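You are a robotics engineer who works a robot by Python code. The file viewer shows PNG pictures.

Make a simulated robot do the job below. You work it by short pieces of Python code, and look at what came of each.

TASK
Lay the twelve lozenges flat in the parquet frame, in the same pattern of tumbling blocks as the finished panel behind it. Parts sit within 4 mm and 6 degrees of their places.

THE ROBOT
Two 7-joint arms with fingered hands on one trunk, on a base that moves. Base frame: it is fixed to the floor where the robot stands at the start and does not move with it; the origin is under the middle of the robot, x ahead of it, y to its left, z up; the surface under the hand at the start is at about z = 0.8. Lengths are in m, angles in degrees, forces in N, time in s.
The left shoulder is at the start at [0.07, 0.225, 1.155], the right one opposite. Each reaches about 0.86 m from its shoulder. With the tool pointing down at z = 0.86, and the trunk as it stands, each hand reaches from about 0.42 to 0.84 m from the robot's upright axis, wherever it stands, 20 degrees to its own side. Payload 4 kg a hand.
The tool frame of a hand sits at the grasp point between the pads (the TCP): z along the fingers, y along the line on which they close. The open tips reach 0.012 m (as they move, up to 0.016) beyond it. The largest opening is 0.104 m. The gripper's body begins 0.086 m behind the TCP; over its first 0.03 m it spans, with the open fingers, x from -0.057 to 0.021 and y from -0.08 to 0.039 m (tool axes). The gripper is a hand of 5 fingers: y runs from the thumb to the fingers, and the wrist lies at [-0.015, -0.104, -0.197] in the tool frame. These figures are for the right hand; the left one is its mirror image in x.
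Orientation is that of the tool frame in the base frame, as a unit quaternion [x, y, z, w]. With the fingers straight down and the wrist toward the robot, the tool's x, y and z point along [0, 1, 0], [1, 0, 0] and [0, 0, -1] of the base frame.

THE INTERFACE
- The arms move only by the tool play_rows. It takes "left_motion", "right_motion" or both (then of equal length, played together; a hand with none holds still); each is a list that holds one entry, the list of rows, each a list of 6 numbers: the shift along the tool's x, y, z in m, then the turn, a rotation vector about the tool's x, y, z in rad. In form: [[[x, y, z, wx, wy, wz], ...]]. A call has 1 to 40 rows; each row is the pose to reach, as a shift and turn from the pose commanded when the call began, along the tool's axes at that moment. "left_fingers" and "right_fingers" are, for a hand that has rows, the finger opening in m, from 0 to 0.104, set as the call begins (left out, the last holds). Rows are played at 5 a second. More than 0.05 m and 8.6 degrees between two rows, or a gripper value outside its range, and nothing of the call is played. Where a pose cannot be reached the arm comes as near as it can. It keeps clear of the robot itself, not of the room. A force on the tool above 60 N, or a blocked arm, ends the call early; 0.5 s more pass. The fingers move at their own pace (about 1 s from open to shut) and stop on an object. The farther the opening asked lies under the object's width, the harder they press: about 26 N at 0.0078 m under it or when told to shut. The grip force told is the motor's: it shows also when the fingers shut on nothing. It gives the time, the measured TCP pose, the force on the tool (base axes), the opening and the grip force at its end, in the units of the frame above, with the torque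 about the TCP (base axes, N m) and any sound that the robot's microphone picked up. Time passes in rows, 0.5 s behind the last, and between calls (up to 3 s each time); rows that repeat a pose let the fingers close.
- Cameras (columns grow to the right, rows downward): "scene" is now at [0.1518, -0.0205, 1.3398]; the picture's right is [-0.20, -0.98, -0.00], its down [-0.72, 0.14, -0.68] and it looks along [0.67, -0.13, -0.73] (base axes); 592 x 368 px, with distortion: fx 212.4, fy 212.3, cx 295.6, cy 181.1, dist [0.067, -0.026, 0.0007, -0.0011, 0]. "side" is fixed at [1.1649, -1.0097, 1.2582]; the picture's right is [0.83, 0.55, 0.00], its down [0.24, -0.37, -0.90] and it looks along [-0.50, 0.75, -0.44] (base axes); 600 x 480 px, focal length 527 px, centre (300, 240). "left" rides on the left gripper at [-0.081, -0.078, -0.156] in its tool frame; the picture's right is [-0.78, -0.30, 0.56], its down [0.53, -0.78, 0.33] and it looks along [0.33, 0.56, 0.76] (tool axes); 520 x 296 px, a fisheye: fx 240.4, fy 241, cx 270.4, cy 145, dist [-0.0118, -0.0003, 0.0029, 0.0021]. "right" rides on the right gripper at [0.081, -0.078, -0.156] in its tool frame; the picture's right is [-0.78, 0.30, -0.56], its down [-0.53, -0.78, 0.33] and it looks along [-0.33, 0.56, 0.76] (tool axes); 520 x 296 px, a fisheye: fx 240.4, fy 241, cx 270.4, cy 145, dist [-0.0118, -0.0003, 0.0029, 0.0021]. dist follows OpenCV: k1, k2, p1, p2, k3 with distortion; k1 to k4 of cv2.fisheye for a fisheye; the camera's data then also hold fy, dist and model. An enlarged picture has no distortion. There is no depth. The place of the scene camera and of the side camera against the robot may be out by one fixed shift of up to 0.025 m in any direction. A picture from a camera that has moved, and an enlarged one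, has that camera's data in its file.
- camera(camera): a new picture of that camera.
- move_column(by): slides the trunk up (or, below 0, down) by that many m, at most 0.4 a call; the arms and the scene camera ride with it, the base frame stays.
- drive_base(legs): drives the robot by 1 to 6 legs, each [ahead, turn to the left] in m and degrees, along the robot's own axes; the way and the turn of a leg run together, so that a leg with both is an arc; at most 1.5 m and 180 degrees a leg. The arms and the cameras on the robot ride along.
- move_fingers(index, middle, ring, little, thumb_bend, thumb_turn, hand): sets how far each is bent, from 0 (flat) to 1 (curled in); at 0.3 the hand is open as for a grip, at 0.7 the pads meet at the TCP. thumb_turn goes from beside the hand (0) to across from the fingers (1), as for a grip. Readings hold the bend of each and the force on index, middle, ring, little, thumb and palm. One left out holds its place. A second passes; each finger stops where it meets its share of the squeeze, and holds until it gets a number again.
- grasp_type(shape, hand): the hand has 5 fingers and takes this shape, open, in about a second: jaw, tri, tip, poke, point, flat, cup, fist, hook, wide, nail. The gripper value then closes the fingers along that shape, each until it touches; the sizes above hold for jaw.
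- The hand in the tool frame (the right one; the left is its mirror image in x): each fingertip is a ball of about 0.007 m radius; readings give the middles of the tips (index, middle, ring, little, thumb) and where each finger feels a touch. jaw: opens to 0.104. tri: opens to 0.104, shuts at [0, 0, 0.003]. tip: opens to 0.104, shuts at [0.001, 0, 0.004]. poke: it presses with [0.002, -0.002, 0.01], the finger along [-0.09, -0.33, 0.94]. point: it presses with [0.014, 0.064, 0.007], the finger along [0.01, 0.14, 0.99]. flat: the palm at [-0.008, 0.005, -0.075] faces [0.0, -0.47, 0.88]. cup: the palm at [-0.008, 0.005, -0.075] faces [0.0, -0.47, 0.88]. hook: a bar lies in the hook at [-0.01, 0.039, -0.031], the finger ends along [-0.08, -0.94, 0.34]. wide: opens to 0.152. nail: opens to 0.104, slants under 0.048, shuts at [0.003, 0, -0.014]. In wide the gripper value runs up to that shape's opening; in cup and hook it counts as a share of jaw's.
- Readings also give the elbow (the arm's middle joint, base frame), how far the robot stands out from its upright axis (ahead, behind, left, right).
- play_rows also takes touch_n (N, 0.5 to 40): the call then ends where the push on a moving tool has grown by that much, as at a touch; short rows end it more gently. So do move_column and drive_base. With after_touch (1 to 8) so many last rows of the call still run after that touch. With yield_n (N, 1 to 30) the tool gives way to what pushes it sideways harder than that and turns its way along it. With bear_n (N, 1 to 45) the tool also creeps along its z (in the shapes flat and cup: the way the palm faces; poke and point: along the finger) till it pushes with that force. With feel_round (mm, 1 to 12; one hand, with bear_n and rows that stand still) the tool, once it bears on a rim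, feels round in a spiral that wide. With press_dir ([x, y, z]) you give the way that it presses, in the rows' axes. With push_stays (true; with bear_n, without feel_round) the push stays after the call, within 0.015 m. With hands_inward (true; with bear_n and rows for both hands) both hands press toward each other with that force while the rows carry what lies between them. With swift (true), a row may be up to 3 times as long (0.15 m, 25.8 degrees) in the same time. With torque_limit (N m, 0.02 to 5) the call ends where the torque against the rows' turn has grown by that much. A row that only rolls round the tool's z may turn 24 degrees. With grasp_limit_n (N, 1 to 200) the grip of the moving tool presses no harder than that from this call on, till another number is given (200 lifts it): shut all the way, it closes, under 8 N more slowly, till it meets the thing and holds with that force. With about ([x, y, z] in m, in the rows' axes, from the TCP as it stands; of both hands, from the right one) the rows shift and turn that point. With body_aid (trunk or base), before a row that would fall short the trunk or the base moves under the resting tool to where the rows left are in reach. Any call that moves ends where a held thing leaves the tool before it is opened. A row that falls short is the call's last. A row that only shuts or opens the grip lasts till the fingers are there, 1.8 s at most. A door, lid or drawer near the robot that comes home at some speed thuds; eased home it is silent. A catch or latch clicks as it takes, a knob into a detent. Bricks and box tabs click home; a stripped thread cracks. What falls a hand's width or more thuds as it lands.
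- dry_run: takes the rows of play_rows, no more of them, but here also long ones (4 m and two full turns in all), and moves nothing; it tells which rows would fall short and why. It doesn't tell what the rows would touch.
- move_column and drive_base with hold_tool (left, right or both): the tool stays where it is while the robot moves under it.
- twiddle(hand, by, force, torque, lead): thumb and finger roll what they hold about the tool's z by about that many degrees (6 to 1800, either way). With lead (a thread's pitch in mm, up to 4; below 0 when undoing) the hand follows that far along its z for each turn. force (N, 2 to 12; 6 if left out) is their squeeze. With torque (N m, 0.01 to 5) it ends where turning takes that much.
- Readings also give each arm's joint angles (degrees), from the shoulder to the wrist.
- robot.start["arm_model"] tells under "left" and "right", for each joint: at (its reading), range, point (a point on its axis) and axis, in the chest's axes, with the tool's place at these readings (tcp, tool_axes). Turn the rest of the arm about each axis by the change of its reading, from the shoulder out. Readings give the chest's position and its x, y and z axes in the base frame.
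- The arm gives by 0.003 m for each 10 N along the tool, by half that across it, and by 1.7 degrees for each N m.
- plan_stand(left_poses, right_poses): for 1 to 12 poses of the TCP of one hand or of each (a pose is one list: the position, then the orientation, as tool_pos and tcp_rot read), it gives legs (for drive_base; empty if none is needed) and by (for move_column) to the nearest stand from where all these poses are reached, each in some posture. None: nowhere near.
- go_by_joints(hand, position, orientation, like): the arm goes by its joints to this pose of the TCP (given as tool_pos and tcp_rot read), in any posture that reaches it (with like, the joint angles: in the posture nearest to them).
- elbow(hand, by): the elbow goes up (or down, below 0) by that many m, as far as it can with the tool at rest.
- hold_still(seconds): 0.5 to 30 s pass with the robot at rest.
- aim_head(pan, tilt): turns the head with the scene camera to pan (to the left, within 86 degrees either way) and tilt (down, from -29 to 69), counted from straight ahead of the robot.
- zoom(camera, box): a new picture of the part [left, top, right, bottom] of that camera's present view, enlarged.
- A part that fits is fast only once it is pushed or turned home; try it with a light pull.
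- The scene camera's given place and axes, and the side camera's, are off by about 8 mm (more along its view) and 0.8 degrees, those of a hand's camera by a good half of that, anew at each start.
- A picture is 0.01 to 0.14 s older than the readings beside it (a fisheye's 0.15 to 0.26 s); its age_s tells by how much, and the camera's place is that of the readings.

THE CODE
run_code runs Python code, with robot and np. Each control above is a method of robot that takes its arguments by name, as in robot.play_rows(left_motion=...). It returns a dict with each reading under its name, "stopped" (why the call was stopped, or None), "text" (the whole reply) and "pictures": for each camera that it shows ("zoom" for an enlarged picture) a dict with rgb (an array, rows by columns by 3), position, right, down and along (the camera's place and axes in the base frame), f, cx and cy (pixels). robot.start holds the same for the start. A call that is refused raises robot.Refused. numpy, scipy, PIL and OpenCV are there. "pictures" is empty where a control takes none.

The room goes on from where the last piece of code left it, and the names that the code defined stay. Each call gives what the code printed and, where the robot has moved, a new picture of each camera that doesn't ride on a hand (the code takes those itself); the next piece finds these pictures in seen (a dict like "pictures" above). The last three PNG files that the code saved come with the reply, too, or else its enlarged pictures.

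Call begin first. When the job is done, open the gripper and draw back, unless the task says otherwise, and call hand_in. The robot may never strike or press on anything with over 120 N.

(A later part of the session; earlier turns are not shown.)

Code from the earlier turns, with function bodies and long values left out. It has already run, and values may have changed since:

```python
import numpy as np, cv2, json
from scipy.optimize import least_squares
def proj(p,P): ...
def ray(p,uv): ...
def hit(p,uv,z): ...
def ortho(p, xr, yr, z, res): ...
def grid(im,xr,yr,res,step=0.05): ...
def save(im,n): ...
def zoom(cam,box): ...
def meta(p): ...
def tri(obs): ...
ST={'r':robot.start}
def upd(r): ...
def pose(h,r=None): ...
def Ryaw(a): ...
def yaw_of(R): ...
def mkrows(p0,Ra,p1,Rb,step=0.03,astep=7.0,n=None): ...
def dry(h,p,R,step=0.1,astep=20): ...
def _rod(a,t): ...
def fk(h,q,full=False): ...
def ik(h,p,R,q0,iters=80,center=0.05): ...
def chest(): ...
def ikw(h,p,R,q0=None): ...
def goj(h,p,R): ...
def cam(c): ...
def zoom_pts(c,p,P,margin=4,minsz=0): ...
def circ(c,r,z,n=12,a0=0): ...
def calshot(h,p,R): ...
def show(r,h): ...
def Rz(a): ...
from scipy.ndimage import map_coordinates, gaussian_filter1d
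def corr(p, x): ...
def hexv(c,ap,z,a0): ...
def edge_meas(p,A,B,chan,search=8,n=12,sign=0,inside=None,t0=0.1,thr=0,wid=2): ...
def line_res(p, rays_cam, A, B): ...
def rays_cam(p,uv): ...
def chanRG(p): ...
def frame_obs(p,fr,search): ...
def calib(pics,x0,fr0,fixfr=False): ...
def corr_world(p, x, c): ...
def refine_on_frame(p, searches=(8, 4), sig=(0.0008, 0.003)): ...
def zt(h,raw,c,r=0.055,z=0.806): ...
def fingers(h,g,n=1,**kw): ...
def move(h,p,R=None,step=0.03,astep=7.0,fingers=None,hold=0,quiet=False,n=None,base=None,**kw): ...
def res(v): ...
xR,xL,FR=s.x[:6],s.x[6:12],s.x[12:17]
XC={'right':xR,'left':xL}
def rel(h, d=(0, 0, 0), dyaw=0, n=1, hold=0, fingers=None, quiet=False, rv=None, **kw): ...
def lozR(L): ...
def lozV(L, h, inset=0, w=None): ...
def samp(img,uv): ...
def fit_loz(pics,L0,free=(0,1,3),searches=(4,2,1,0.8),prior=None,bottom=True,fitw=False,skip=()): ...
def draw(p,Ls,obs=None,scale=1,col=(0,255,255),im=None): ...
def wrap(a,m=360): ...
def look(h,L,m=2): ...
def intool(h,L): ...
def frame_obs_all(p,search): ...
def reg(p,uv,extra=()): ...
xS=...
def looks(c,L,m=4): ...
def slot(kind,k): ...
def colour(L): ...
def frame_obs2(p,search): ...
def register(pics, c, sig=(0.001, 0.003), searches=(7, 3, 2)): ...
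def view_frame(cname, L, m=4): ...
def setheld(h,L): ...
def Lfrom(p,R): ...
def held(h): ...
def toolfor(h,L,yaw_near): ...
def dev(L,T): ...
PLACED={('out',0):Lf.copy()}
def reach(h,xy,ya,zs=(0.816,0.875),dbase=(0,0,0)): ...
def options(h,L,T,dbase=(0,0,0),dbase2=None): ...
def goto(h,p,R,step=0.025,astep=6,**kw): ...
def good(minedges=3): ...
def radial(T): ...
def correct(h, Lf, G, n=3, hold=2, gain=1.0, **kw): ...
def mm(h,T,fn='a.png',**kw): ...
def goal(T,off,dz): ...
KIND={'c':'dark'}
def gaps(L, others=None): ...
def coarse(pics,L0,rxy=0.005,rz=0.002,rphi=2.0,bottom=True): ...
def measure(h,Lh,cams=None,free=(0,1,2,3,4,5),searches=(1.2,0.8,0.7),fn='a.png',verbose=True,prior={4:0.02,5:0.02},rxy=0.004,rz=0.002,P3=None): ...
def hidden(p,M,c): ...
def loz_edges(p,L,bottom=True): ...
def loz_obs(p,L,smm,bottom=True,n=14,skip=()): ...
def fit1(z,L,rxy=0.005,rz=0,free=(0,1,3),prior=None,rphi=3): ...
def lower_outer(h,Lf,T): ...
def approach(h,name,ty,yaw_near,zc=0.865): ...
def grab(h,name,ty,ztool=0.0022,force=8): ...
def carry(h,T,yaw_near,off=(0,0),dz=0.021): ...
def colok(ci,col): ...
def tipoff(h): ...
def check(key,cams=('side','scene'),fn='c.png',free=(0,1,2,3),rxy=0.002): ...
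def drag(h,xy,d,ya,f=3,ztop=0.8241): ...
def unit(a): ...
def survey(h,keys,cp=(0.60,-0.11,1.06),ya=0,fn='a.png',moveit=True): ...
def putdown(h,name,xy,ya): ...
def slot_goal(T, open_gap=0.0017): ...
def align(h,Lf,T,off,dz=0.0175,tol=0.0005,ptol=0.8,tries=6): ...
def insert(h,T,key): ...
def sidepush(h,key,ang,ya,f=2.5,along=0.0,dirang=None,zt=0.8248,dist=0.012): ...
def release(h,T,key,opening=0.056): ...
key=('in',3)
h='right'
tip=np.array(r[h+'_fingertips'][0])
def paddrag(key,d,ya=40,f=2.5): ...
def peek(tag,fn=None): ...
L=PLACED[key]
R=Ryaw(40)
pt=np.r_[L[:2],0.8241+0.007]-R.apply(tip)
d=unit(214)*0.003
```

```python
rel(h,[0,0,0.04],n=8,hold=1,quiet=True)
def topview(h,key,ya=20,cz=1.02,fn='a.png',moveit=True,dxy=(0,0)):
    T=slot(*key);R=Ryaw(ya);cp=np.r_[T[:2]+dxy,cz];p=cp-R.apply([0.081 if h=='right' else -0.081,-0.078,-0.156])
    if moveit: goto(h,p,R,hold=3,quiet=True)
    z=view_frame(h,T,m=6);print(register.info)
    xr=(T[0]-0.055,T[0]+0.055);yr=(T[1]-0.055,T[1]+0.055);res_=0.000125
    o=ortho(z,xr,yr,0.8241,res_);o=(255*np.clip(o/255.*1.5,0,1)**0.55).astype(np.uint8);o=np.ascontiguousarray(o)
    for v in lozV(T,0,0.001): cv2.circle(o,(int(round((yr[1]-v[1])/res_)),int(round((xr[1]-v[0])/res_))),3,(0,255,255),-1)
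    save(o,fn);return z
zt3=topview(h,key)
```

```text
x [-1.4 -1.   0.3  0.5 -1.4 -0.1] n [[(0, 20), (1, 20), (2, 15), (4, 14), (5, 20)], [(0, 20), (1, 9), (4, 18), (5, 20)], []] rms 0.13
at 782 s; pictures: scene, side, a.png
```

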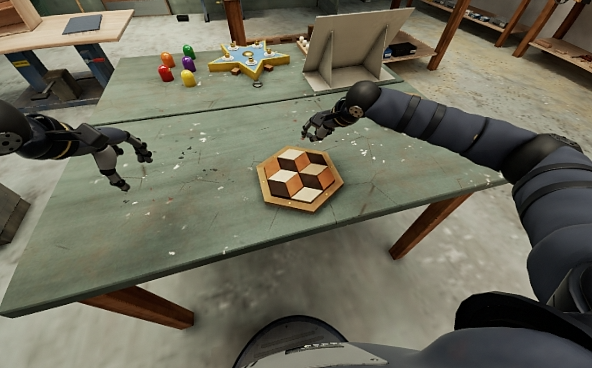

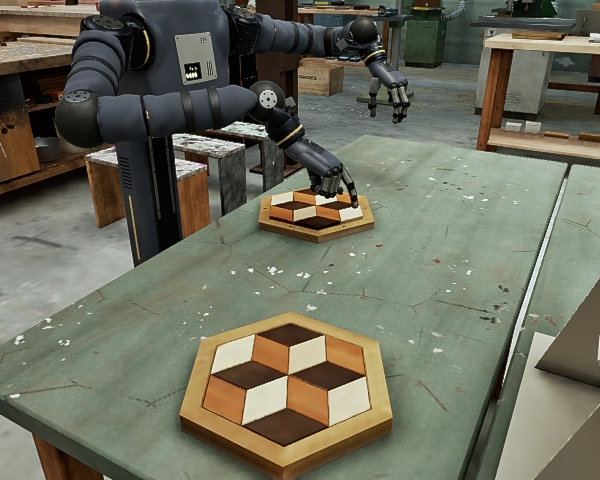

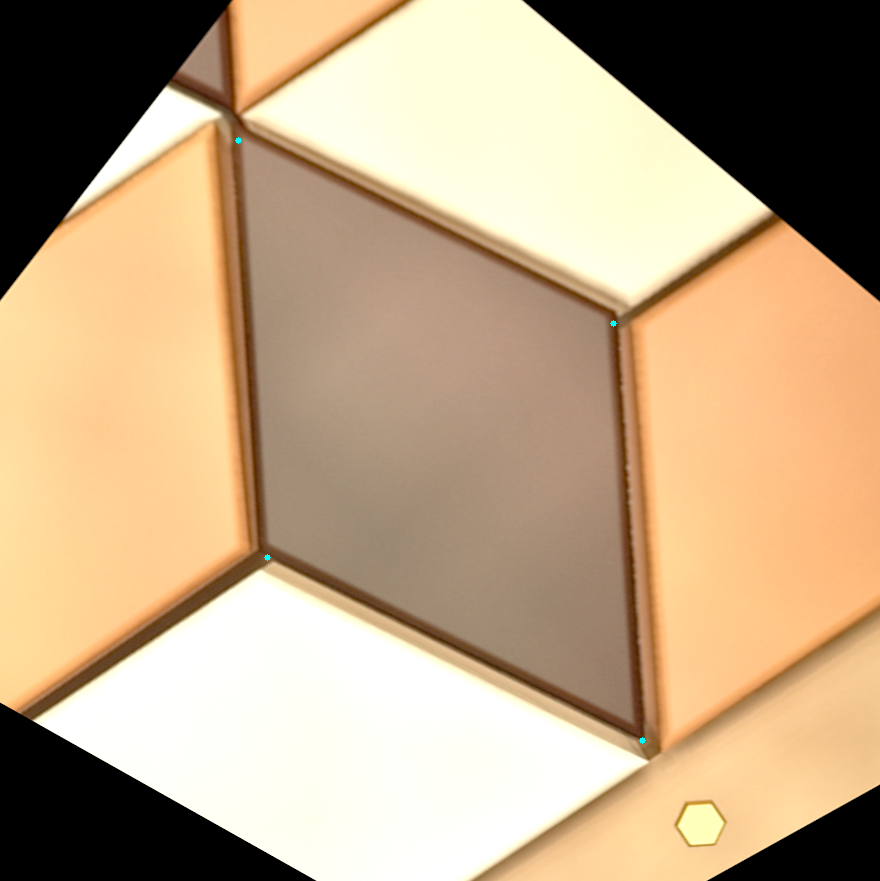

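```python
def fit_top(z,T):
    res_=0.000125;xr=(T[0]-0.058,T[0]+0.058);yr=(T[1]-0.058,T[1]+0.058)
    o=ortho(z,xr,yr,0.8241,res_);g=np.log(o.astype(float).mean(2)+8);g=cv2.GaussianBlur(g,(0,0),1.2)
    def px(P): return np.stack([(yr[1]-P[:,1])/res_,(xr[1]-P[:,0])/res_],1)
    V=lozV(T,0,0.001)[:,:2];obs=[]
    for i in range(4):
        A,B=V[i],V[(i+1)%4];t=(B-A)/np.linalg.norm(B-A);n=np.array([t[1],-t[0]]);s=np.arange(-0.0045,0.004,0.00005)
        for u in np.linspace(0.2,0.8,13):
            P=A+u*(B-A)+s[:,None]*n;v=0
            for w in(-0.001,0,0.001):
                q=px(P+w*t);v=v+map_coordinates(g,[q[:,1],q[:,0]],order=1,mode='nearest')/3
            ref=np.median(v[:20]);k=np.nonzero(np.abs(v-ref)>0.11)[0]   # first departure from the top face's brightness
            if len(k) and k[0]>10: obs.append((i,P[k[0]]))
    def res(x):
        L=T.copy();L[0]+=x[0]/1e3;L[1]+=x[1]/1e3;L[3]+=x[2];W=lozV(L,0,x[3]/1e3)[:,:2];out=[]
        for i,P in obs:
            t=W[(i+1)%4]-W[i];t/=np.linalg.norm(t);out.append((P-W[i])@np.array([t[1],-t[0]])*1e3)
        return np.array(out)
    s=least_squares(res,[0,0,0,1],loss='soft_l1',f_scale=0.2);x=s.x
    L=T.copy();L[0]+=x[0]/1e3;L[1]+=x[1]/1e3;L[3]+=x[2]
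    o=np.ascontiguousarray((255*np.clip(o/255.*1.15,0,1)**0.65).astype(np.uint8))
    for i,P in obs: cv2.circle(o,tuple(int(v) for v in px(P[None])[0]),4,(255,0,0),-1)
    for q in px(V): cv2.circle(o,(int(q[0]),int(q[1])),6,(0,200,255),-1)
    return L,x,np.sqrt(np.mean(s.fun**2)),len(obs),cv2.resize(o,(400,400),interpolation=cv2.INTER_AREA)
tiles=[];FINAL={}
for k in range(6):
    Ti,To=slot('in',k),slot('out',k);cp=np.r_[(Ti[:2]+To[:2])/2,1.04];R=Ryaw(15)
    goto(h,cp-R.apply([0.081,-0.078,-0.156]),R,hold=4,quiet=True)
    for key_ in(('in',k),('out',k)):
        T_=slot(*key_);z=view_frame(h,T_,m=6);L,x,e,n_,im=fit_top(z,T_);tiles.append(im);FINAL[key_]=L
        print(key_,colour(T_),'off %.2f mm (%.2f, %.2f) turn %.2f inset %.2f rms %.2f n %d'%(np.hypot(x[0],x[1]),x[0],x[1],x[2],x[3],e,n_),register.info[:40])
save(np.vstack([np.hstack(tiles[i*4:i*4+4]) for i in range(3)]),'a.png')
```

```text
('in', 0) dark off 1.64 mm (0.85, -1.40) turn -0.06 inset 1.81 rms 0.04 n 52 x [ 0.2 -1.3 -0.5 -1.  -1.6  0.4] n [[(0
('out', 0) cream off 0.80 mm (0.80, 0.00) turn 0.05 inset 0.78 rms 0.03 n 52 x [ 0.3 -1.1 -0.7 -1.2 -2.6  0.9] n [[(0
('in', 1) cream off 1.49 mm (1.47, 0.21) turn 0.27 inset 0.89 rms 0.06 n 52 x [-0.  -1.8  0.1  1.3 -1.5 -0.3] n [[(0
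('out', 1) orange off 0.65 mm (0.65, 0.01) turn 0.02 inset 1.41 rms 0.07 n 52 x [ 0.  -1.8  0.2  2.4 -1.5  0.3] n [[(0
('in', 2) orange off 1.36 mm (1.03, 0.89) turn 0.41 inset 1.39 rms 0.07 n 52 x [-0.8 -1.1  0.5 -1.1 -2.5 -0.2] n [[(0
('out', 2) dark off 0.31 mm (-0.04, 0.30) turn -0.18 inset 1.85 rms 0.02 n 52 x [-0.9 -0.9  0.6 -1.9 -2.  -1. ] n [[(0
('in', 3) dark off 1.33 mm (1.28, 0.35) turn -0.21 inset 1.85 rms 0.04 n 52 x [ 0.2 -0.3 -0.5 -2.4  1.1 -0.2] n [[(0
('out', 3) cream off 0.27 mm (-0.25, 0.10) turn -0.30 inset 0.79 rms 0.06 n 52 x [ 0.1 -0.1 -0.3 -3.8  0.5 -0.6] n [[(0
('in', 4) cream off 1.44 mm (1.14, -0.88) turn -0.03 inset 0.99 rms 0.04 n 52 x [-0.3 -0.9  0.2 -0.5 -0.1 -0.2] n [[(0
('out', 4) orange off 0.45 mm (-0.26, -0.36) turn -0.05 inset 1.42 rms 0.03 n 52 x [-0.4 -0.9  0.3 -0.7 -0.2 -0.5] n [[(0
('in', 5) orange off 1.10 mm (0.50, -0.97) turn -0.64 inset 1.41 rms 0.05 n 52 x [ 1.6 -1.2 -0.1 -0.3 -1.7  1.5] n [[(0
('out', 5) dark off 0.61 mm (0.39, -0.47) turn -0.02 inset 1.88 rms 0.03 n 52 x [ 1.7 -1.2 -0.1 -0.2 -1.2  1.7] n [[(0
at 792 s; pictures: scene, side, a.png
```

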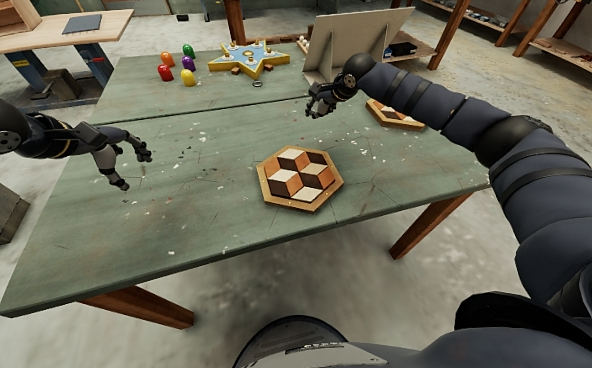

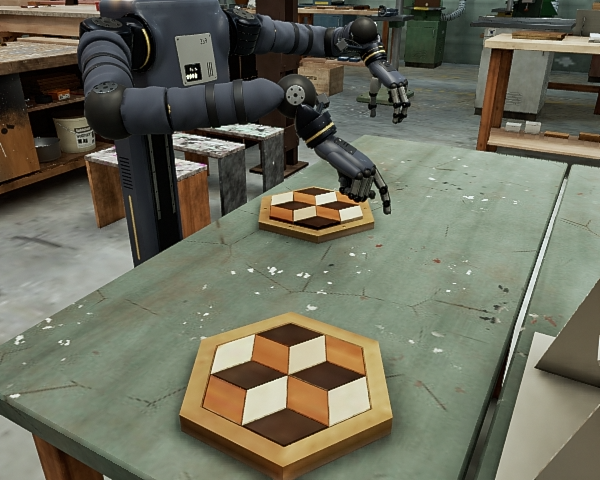

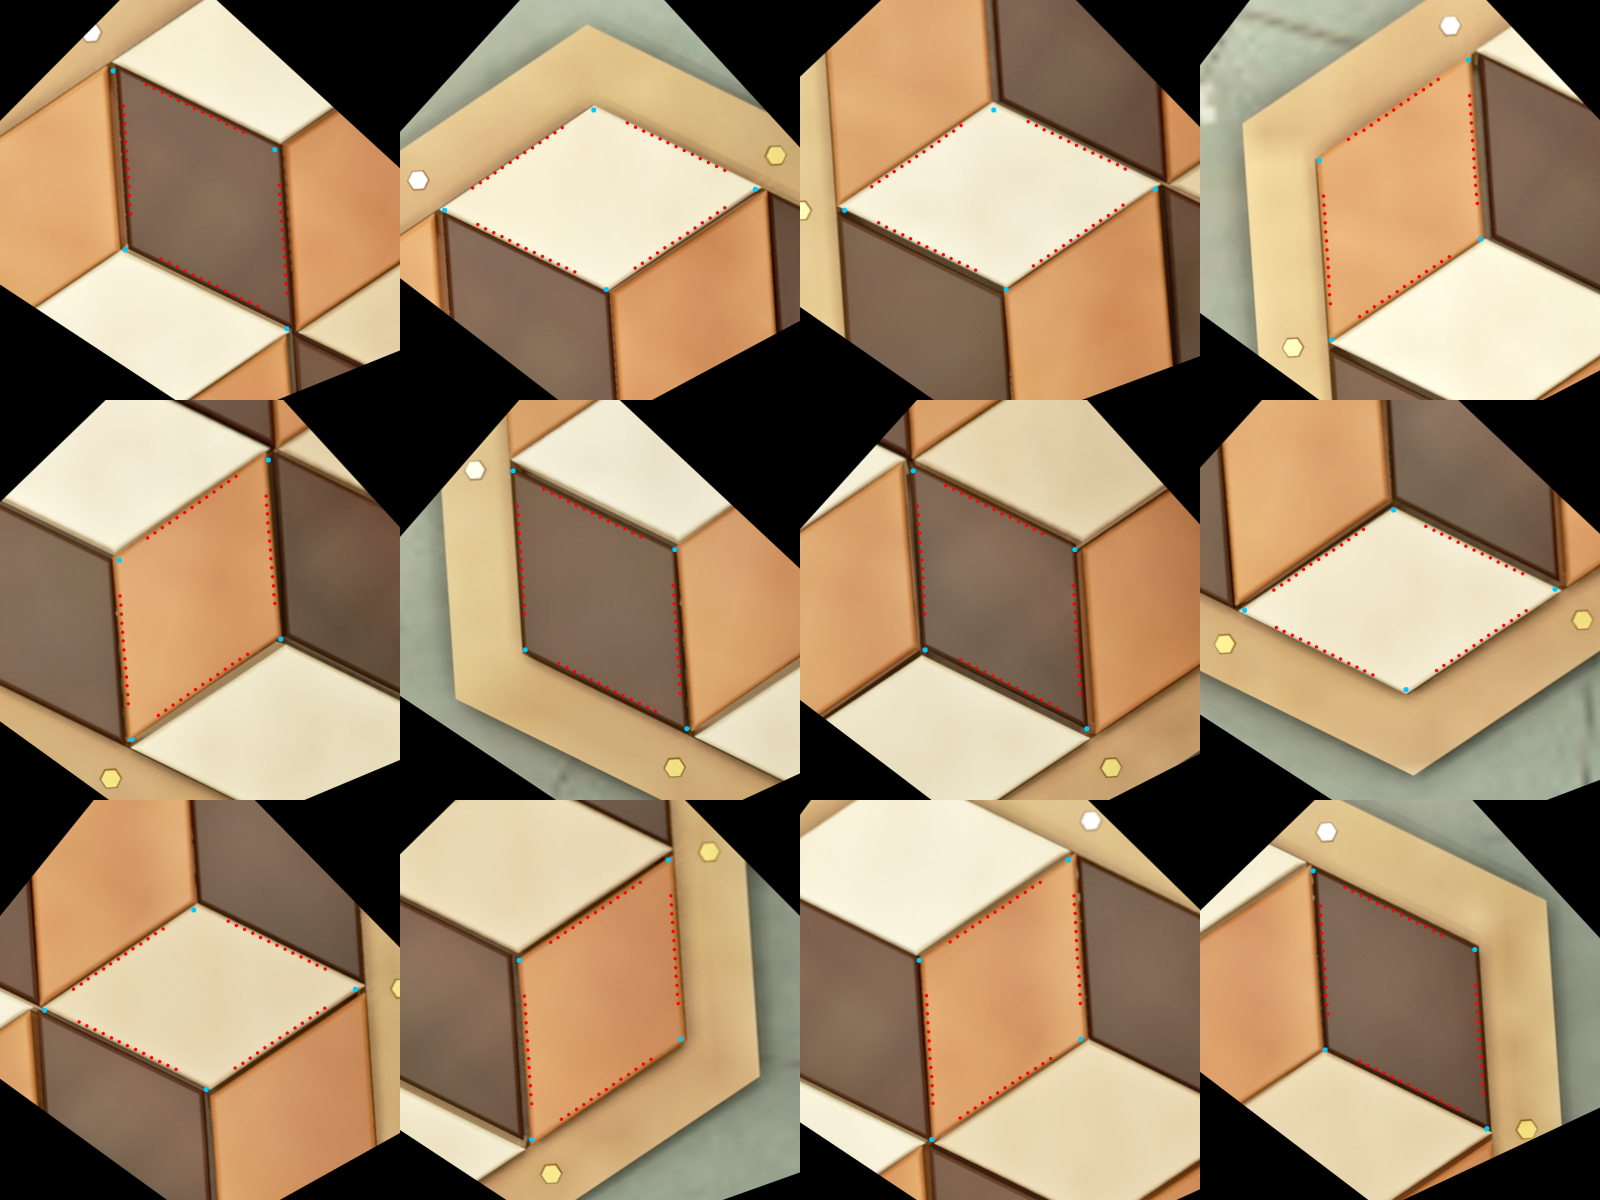

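```python
rel('right',[0,0,0.06],n=2,quiet=True)
goto('right',[0.55,-0.42,1.0],Ryaw(0),quiet=True)
goto('left',[0.55,0.30,1.0],Ryaw(0),quiet=True)
for hh in('right','left'):
    upd(robot.grasp_type(shape='jaw',hand=hh));fingers(hh,0.104)
r=upd(robot.drive_base(legs=[[-0.06,0]]));show(r,'right');show(r,'left')
upd(robot.hold_still(seconds=2))
raw=corr(cam('scene'),XC['scene'])
zf=corr(zoom_pts('scene',raw,hexv(FR[:2],FR[4]+0.01,FR[2],FR[3]),4),XC['scene'])
zp=corr(zoom('side',[165,295,415,480]),xS)
o1=ortho(zf,(FR[0]-0.15,FR[0]+0.15),(FR[1]-0.15,FR[1]+0.15),0.8241,0.0005)
o2=ortho(zp,(0.86-0.15,0.86+0.15),(-0.585-0.15,-0.585+0.15),0.8163,0.0005)
save(np.hstack([o1[:600,:600],o2[:600,:600]]),'a.png')
save(zoom('side',[252,175,382,255])['rgb'],'b.png')
```

```text
right t 801.8 p [ 0.4933 -0.4189  0.9991] yaw 0.0 tilt 0.0 F [0.6, -1.2, -0.4] gap 0.0955 grip 0.0 stop None
left t 801.8 p [0.4943 0.2998 0.998 ] yaw 0.1 tilt 0.2 F [1.2, 0.3, 0.0] gap 0.0978 grip 0.1 stop None
at 807 s; pictures: scene, side, a.png, b.png
```

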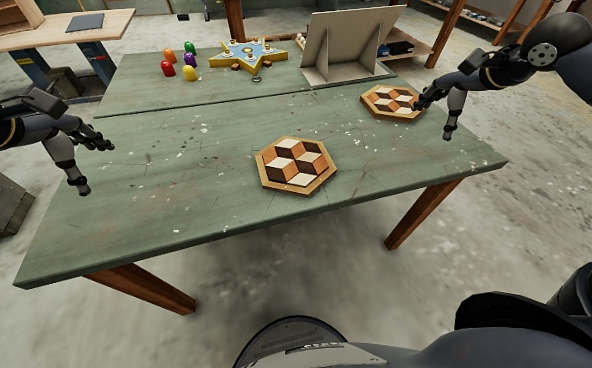

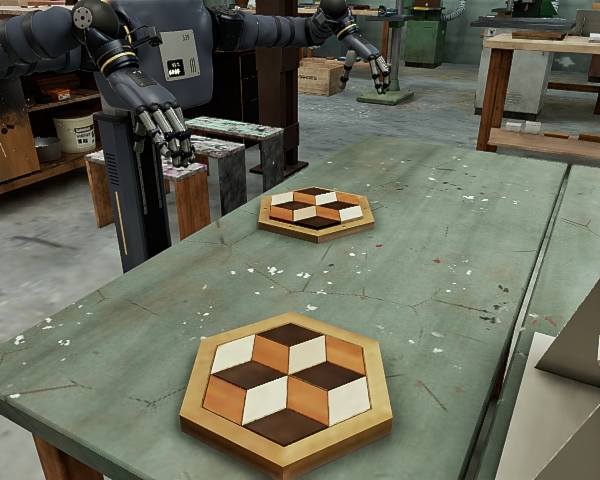

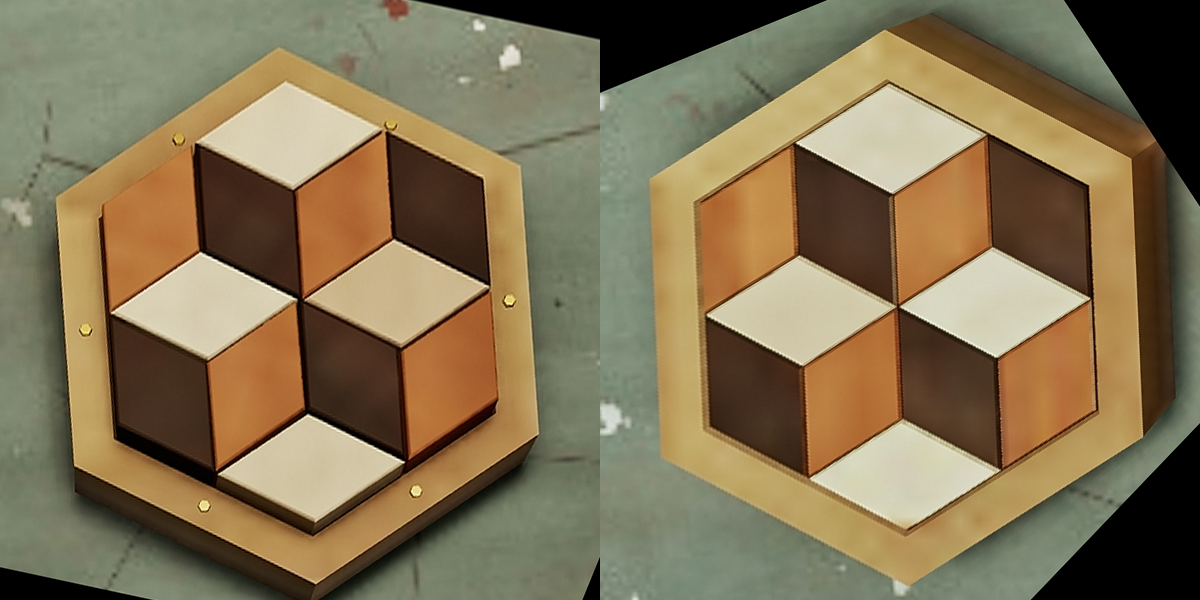

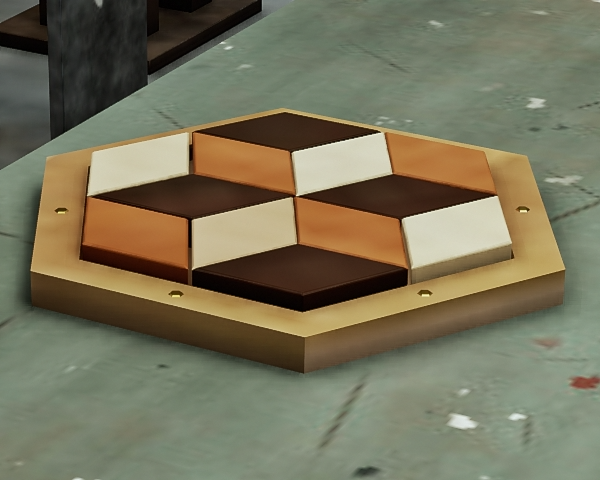

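Request:
hand_in()

```text
Handed in.
```

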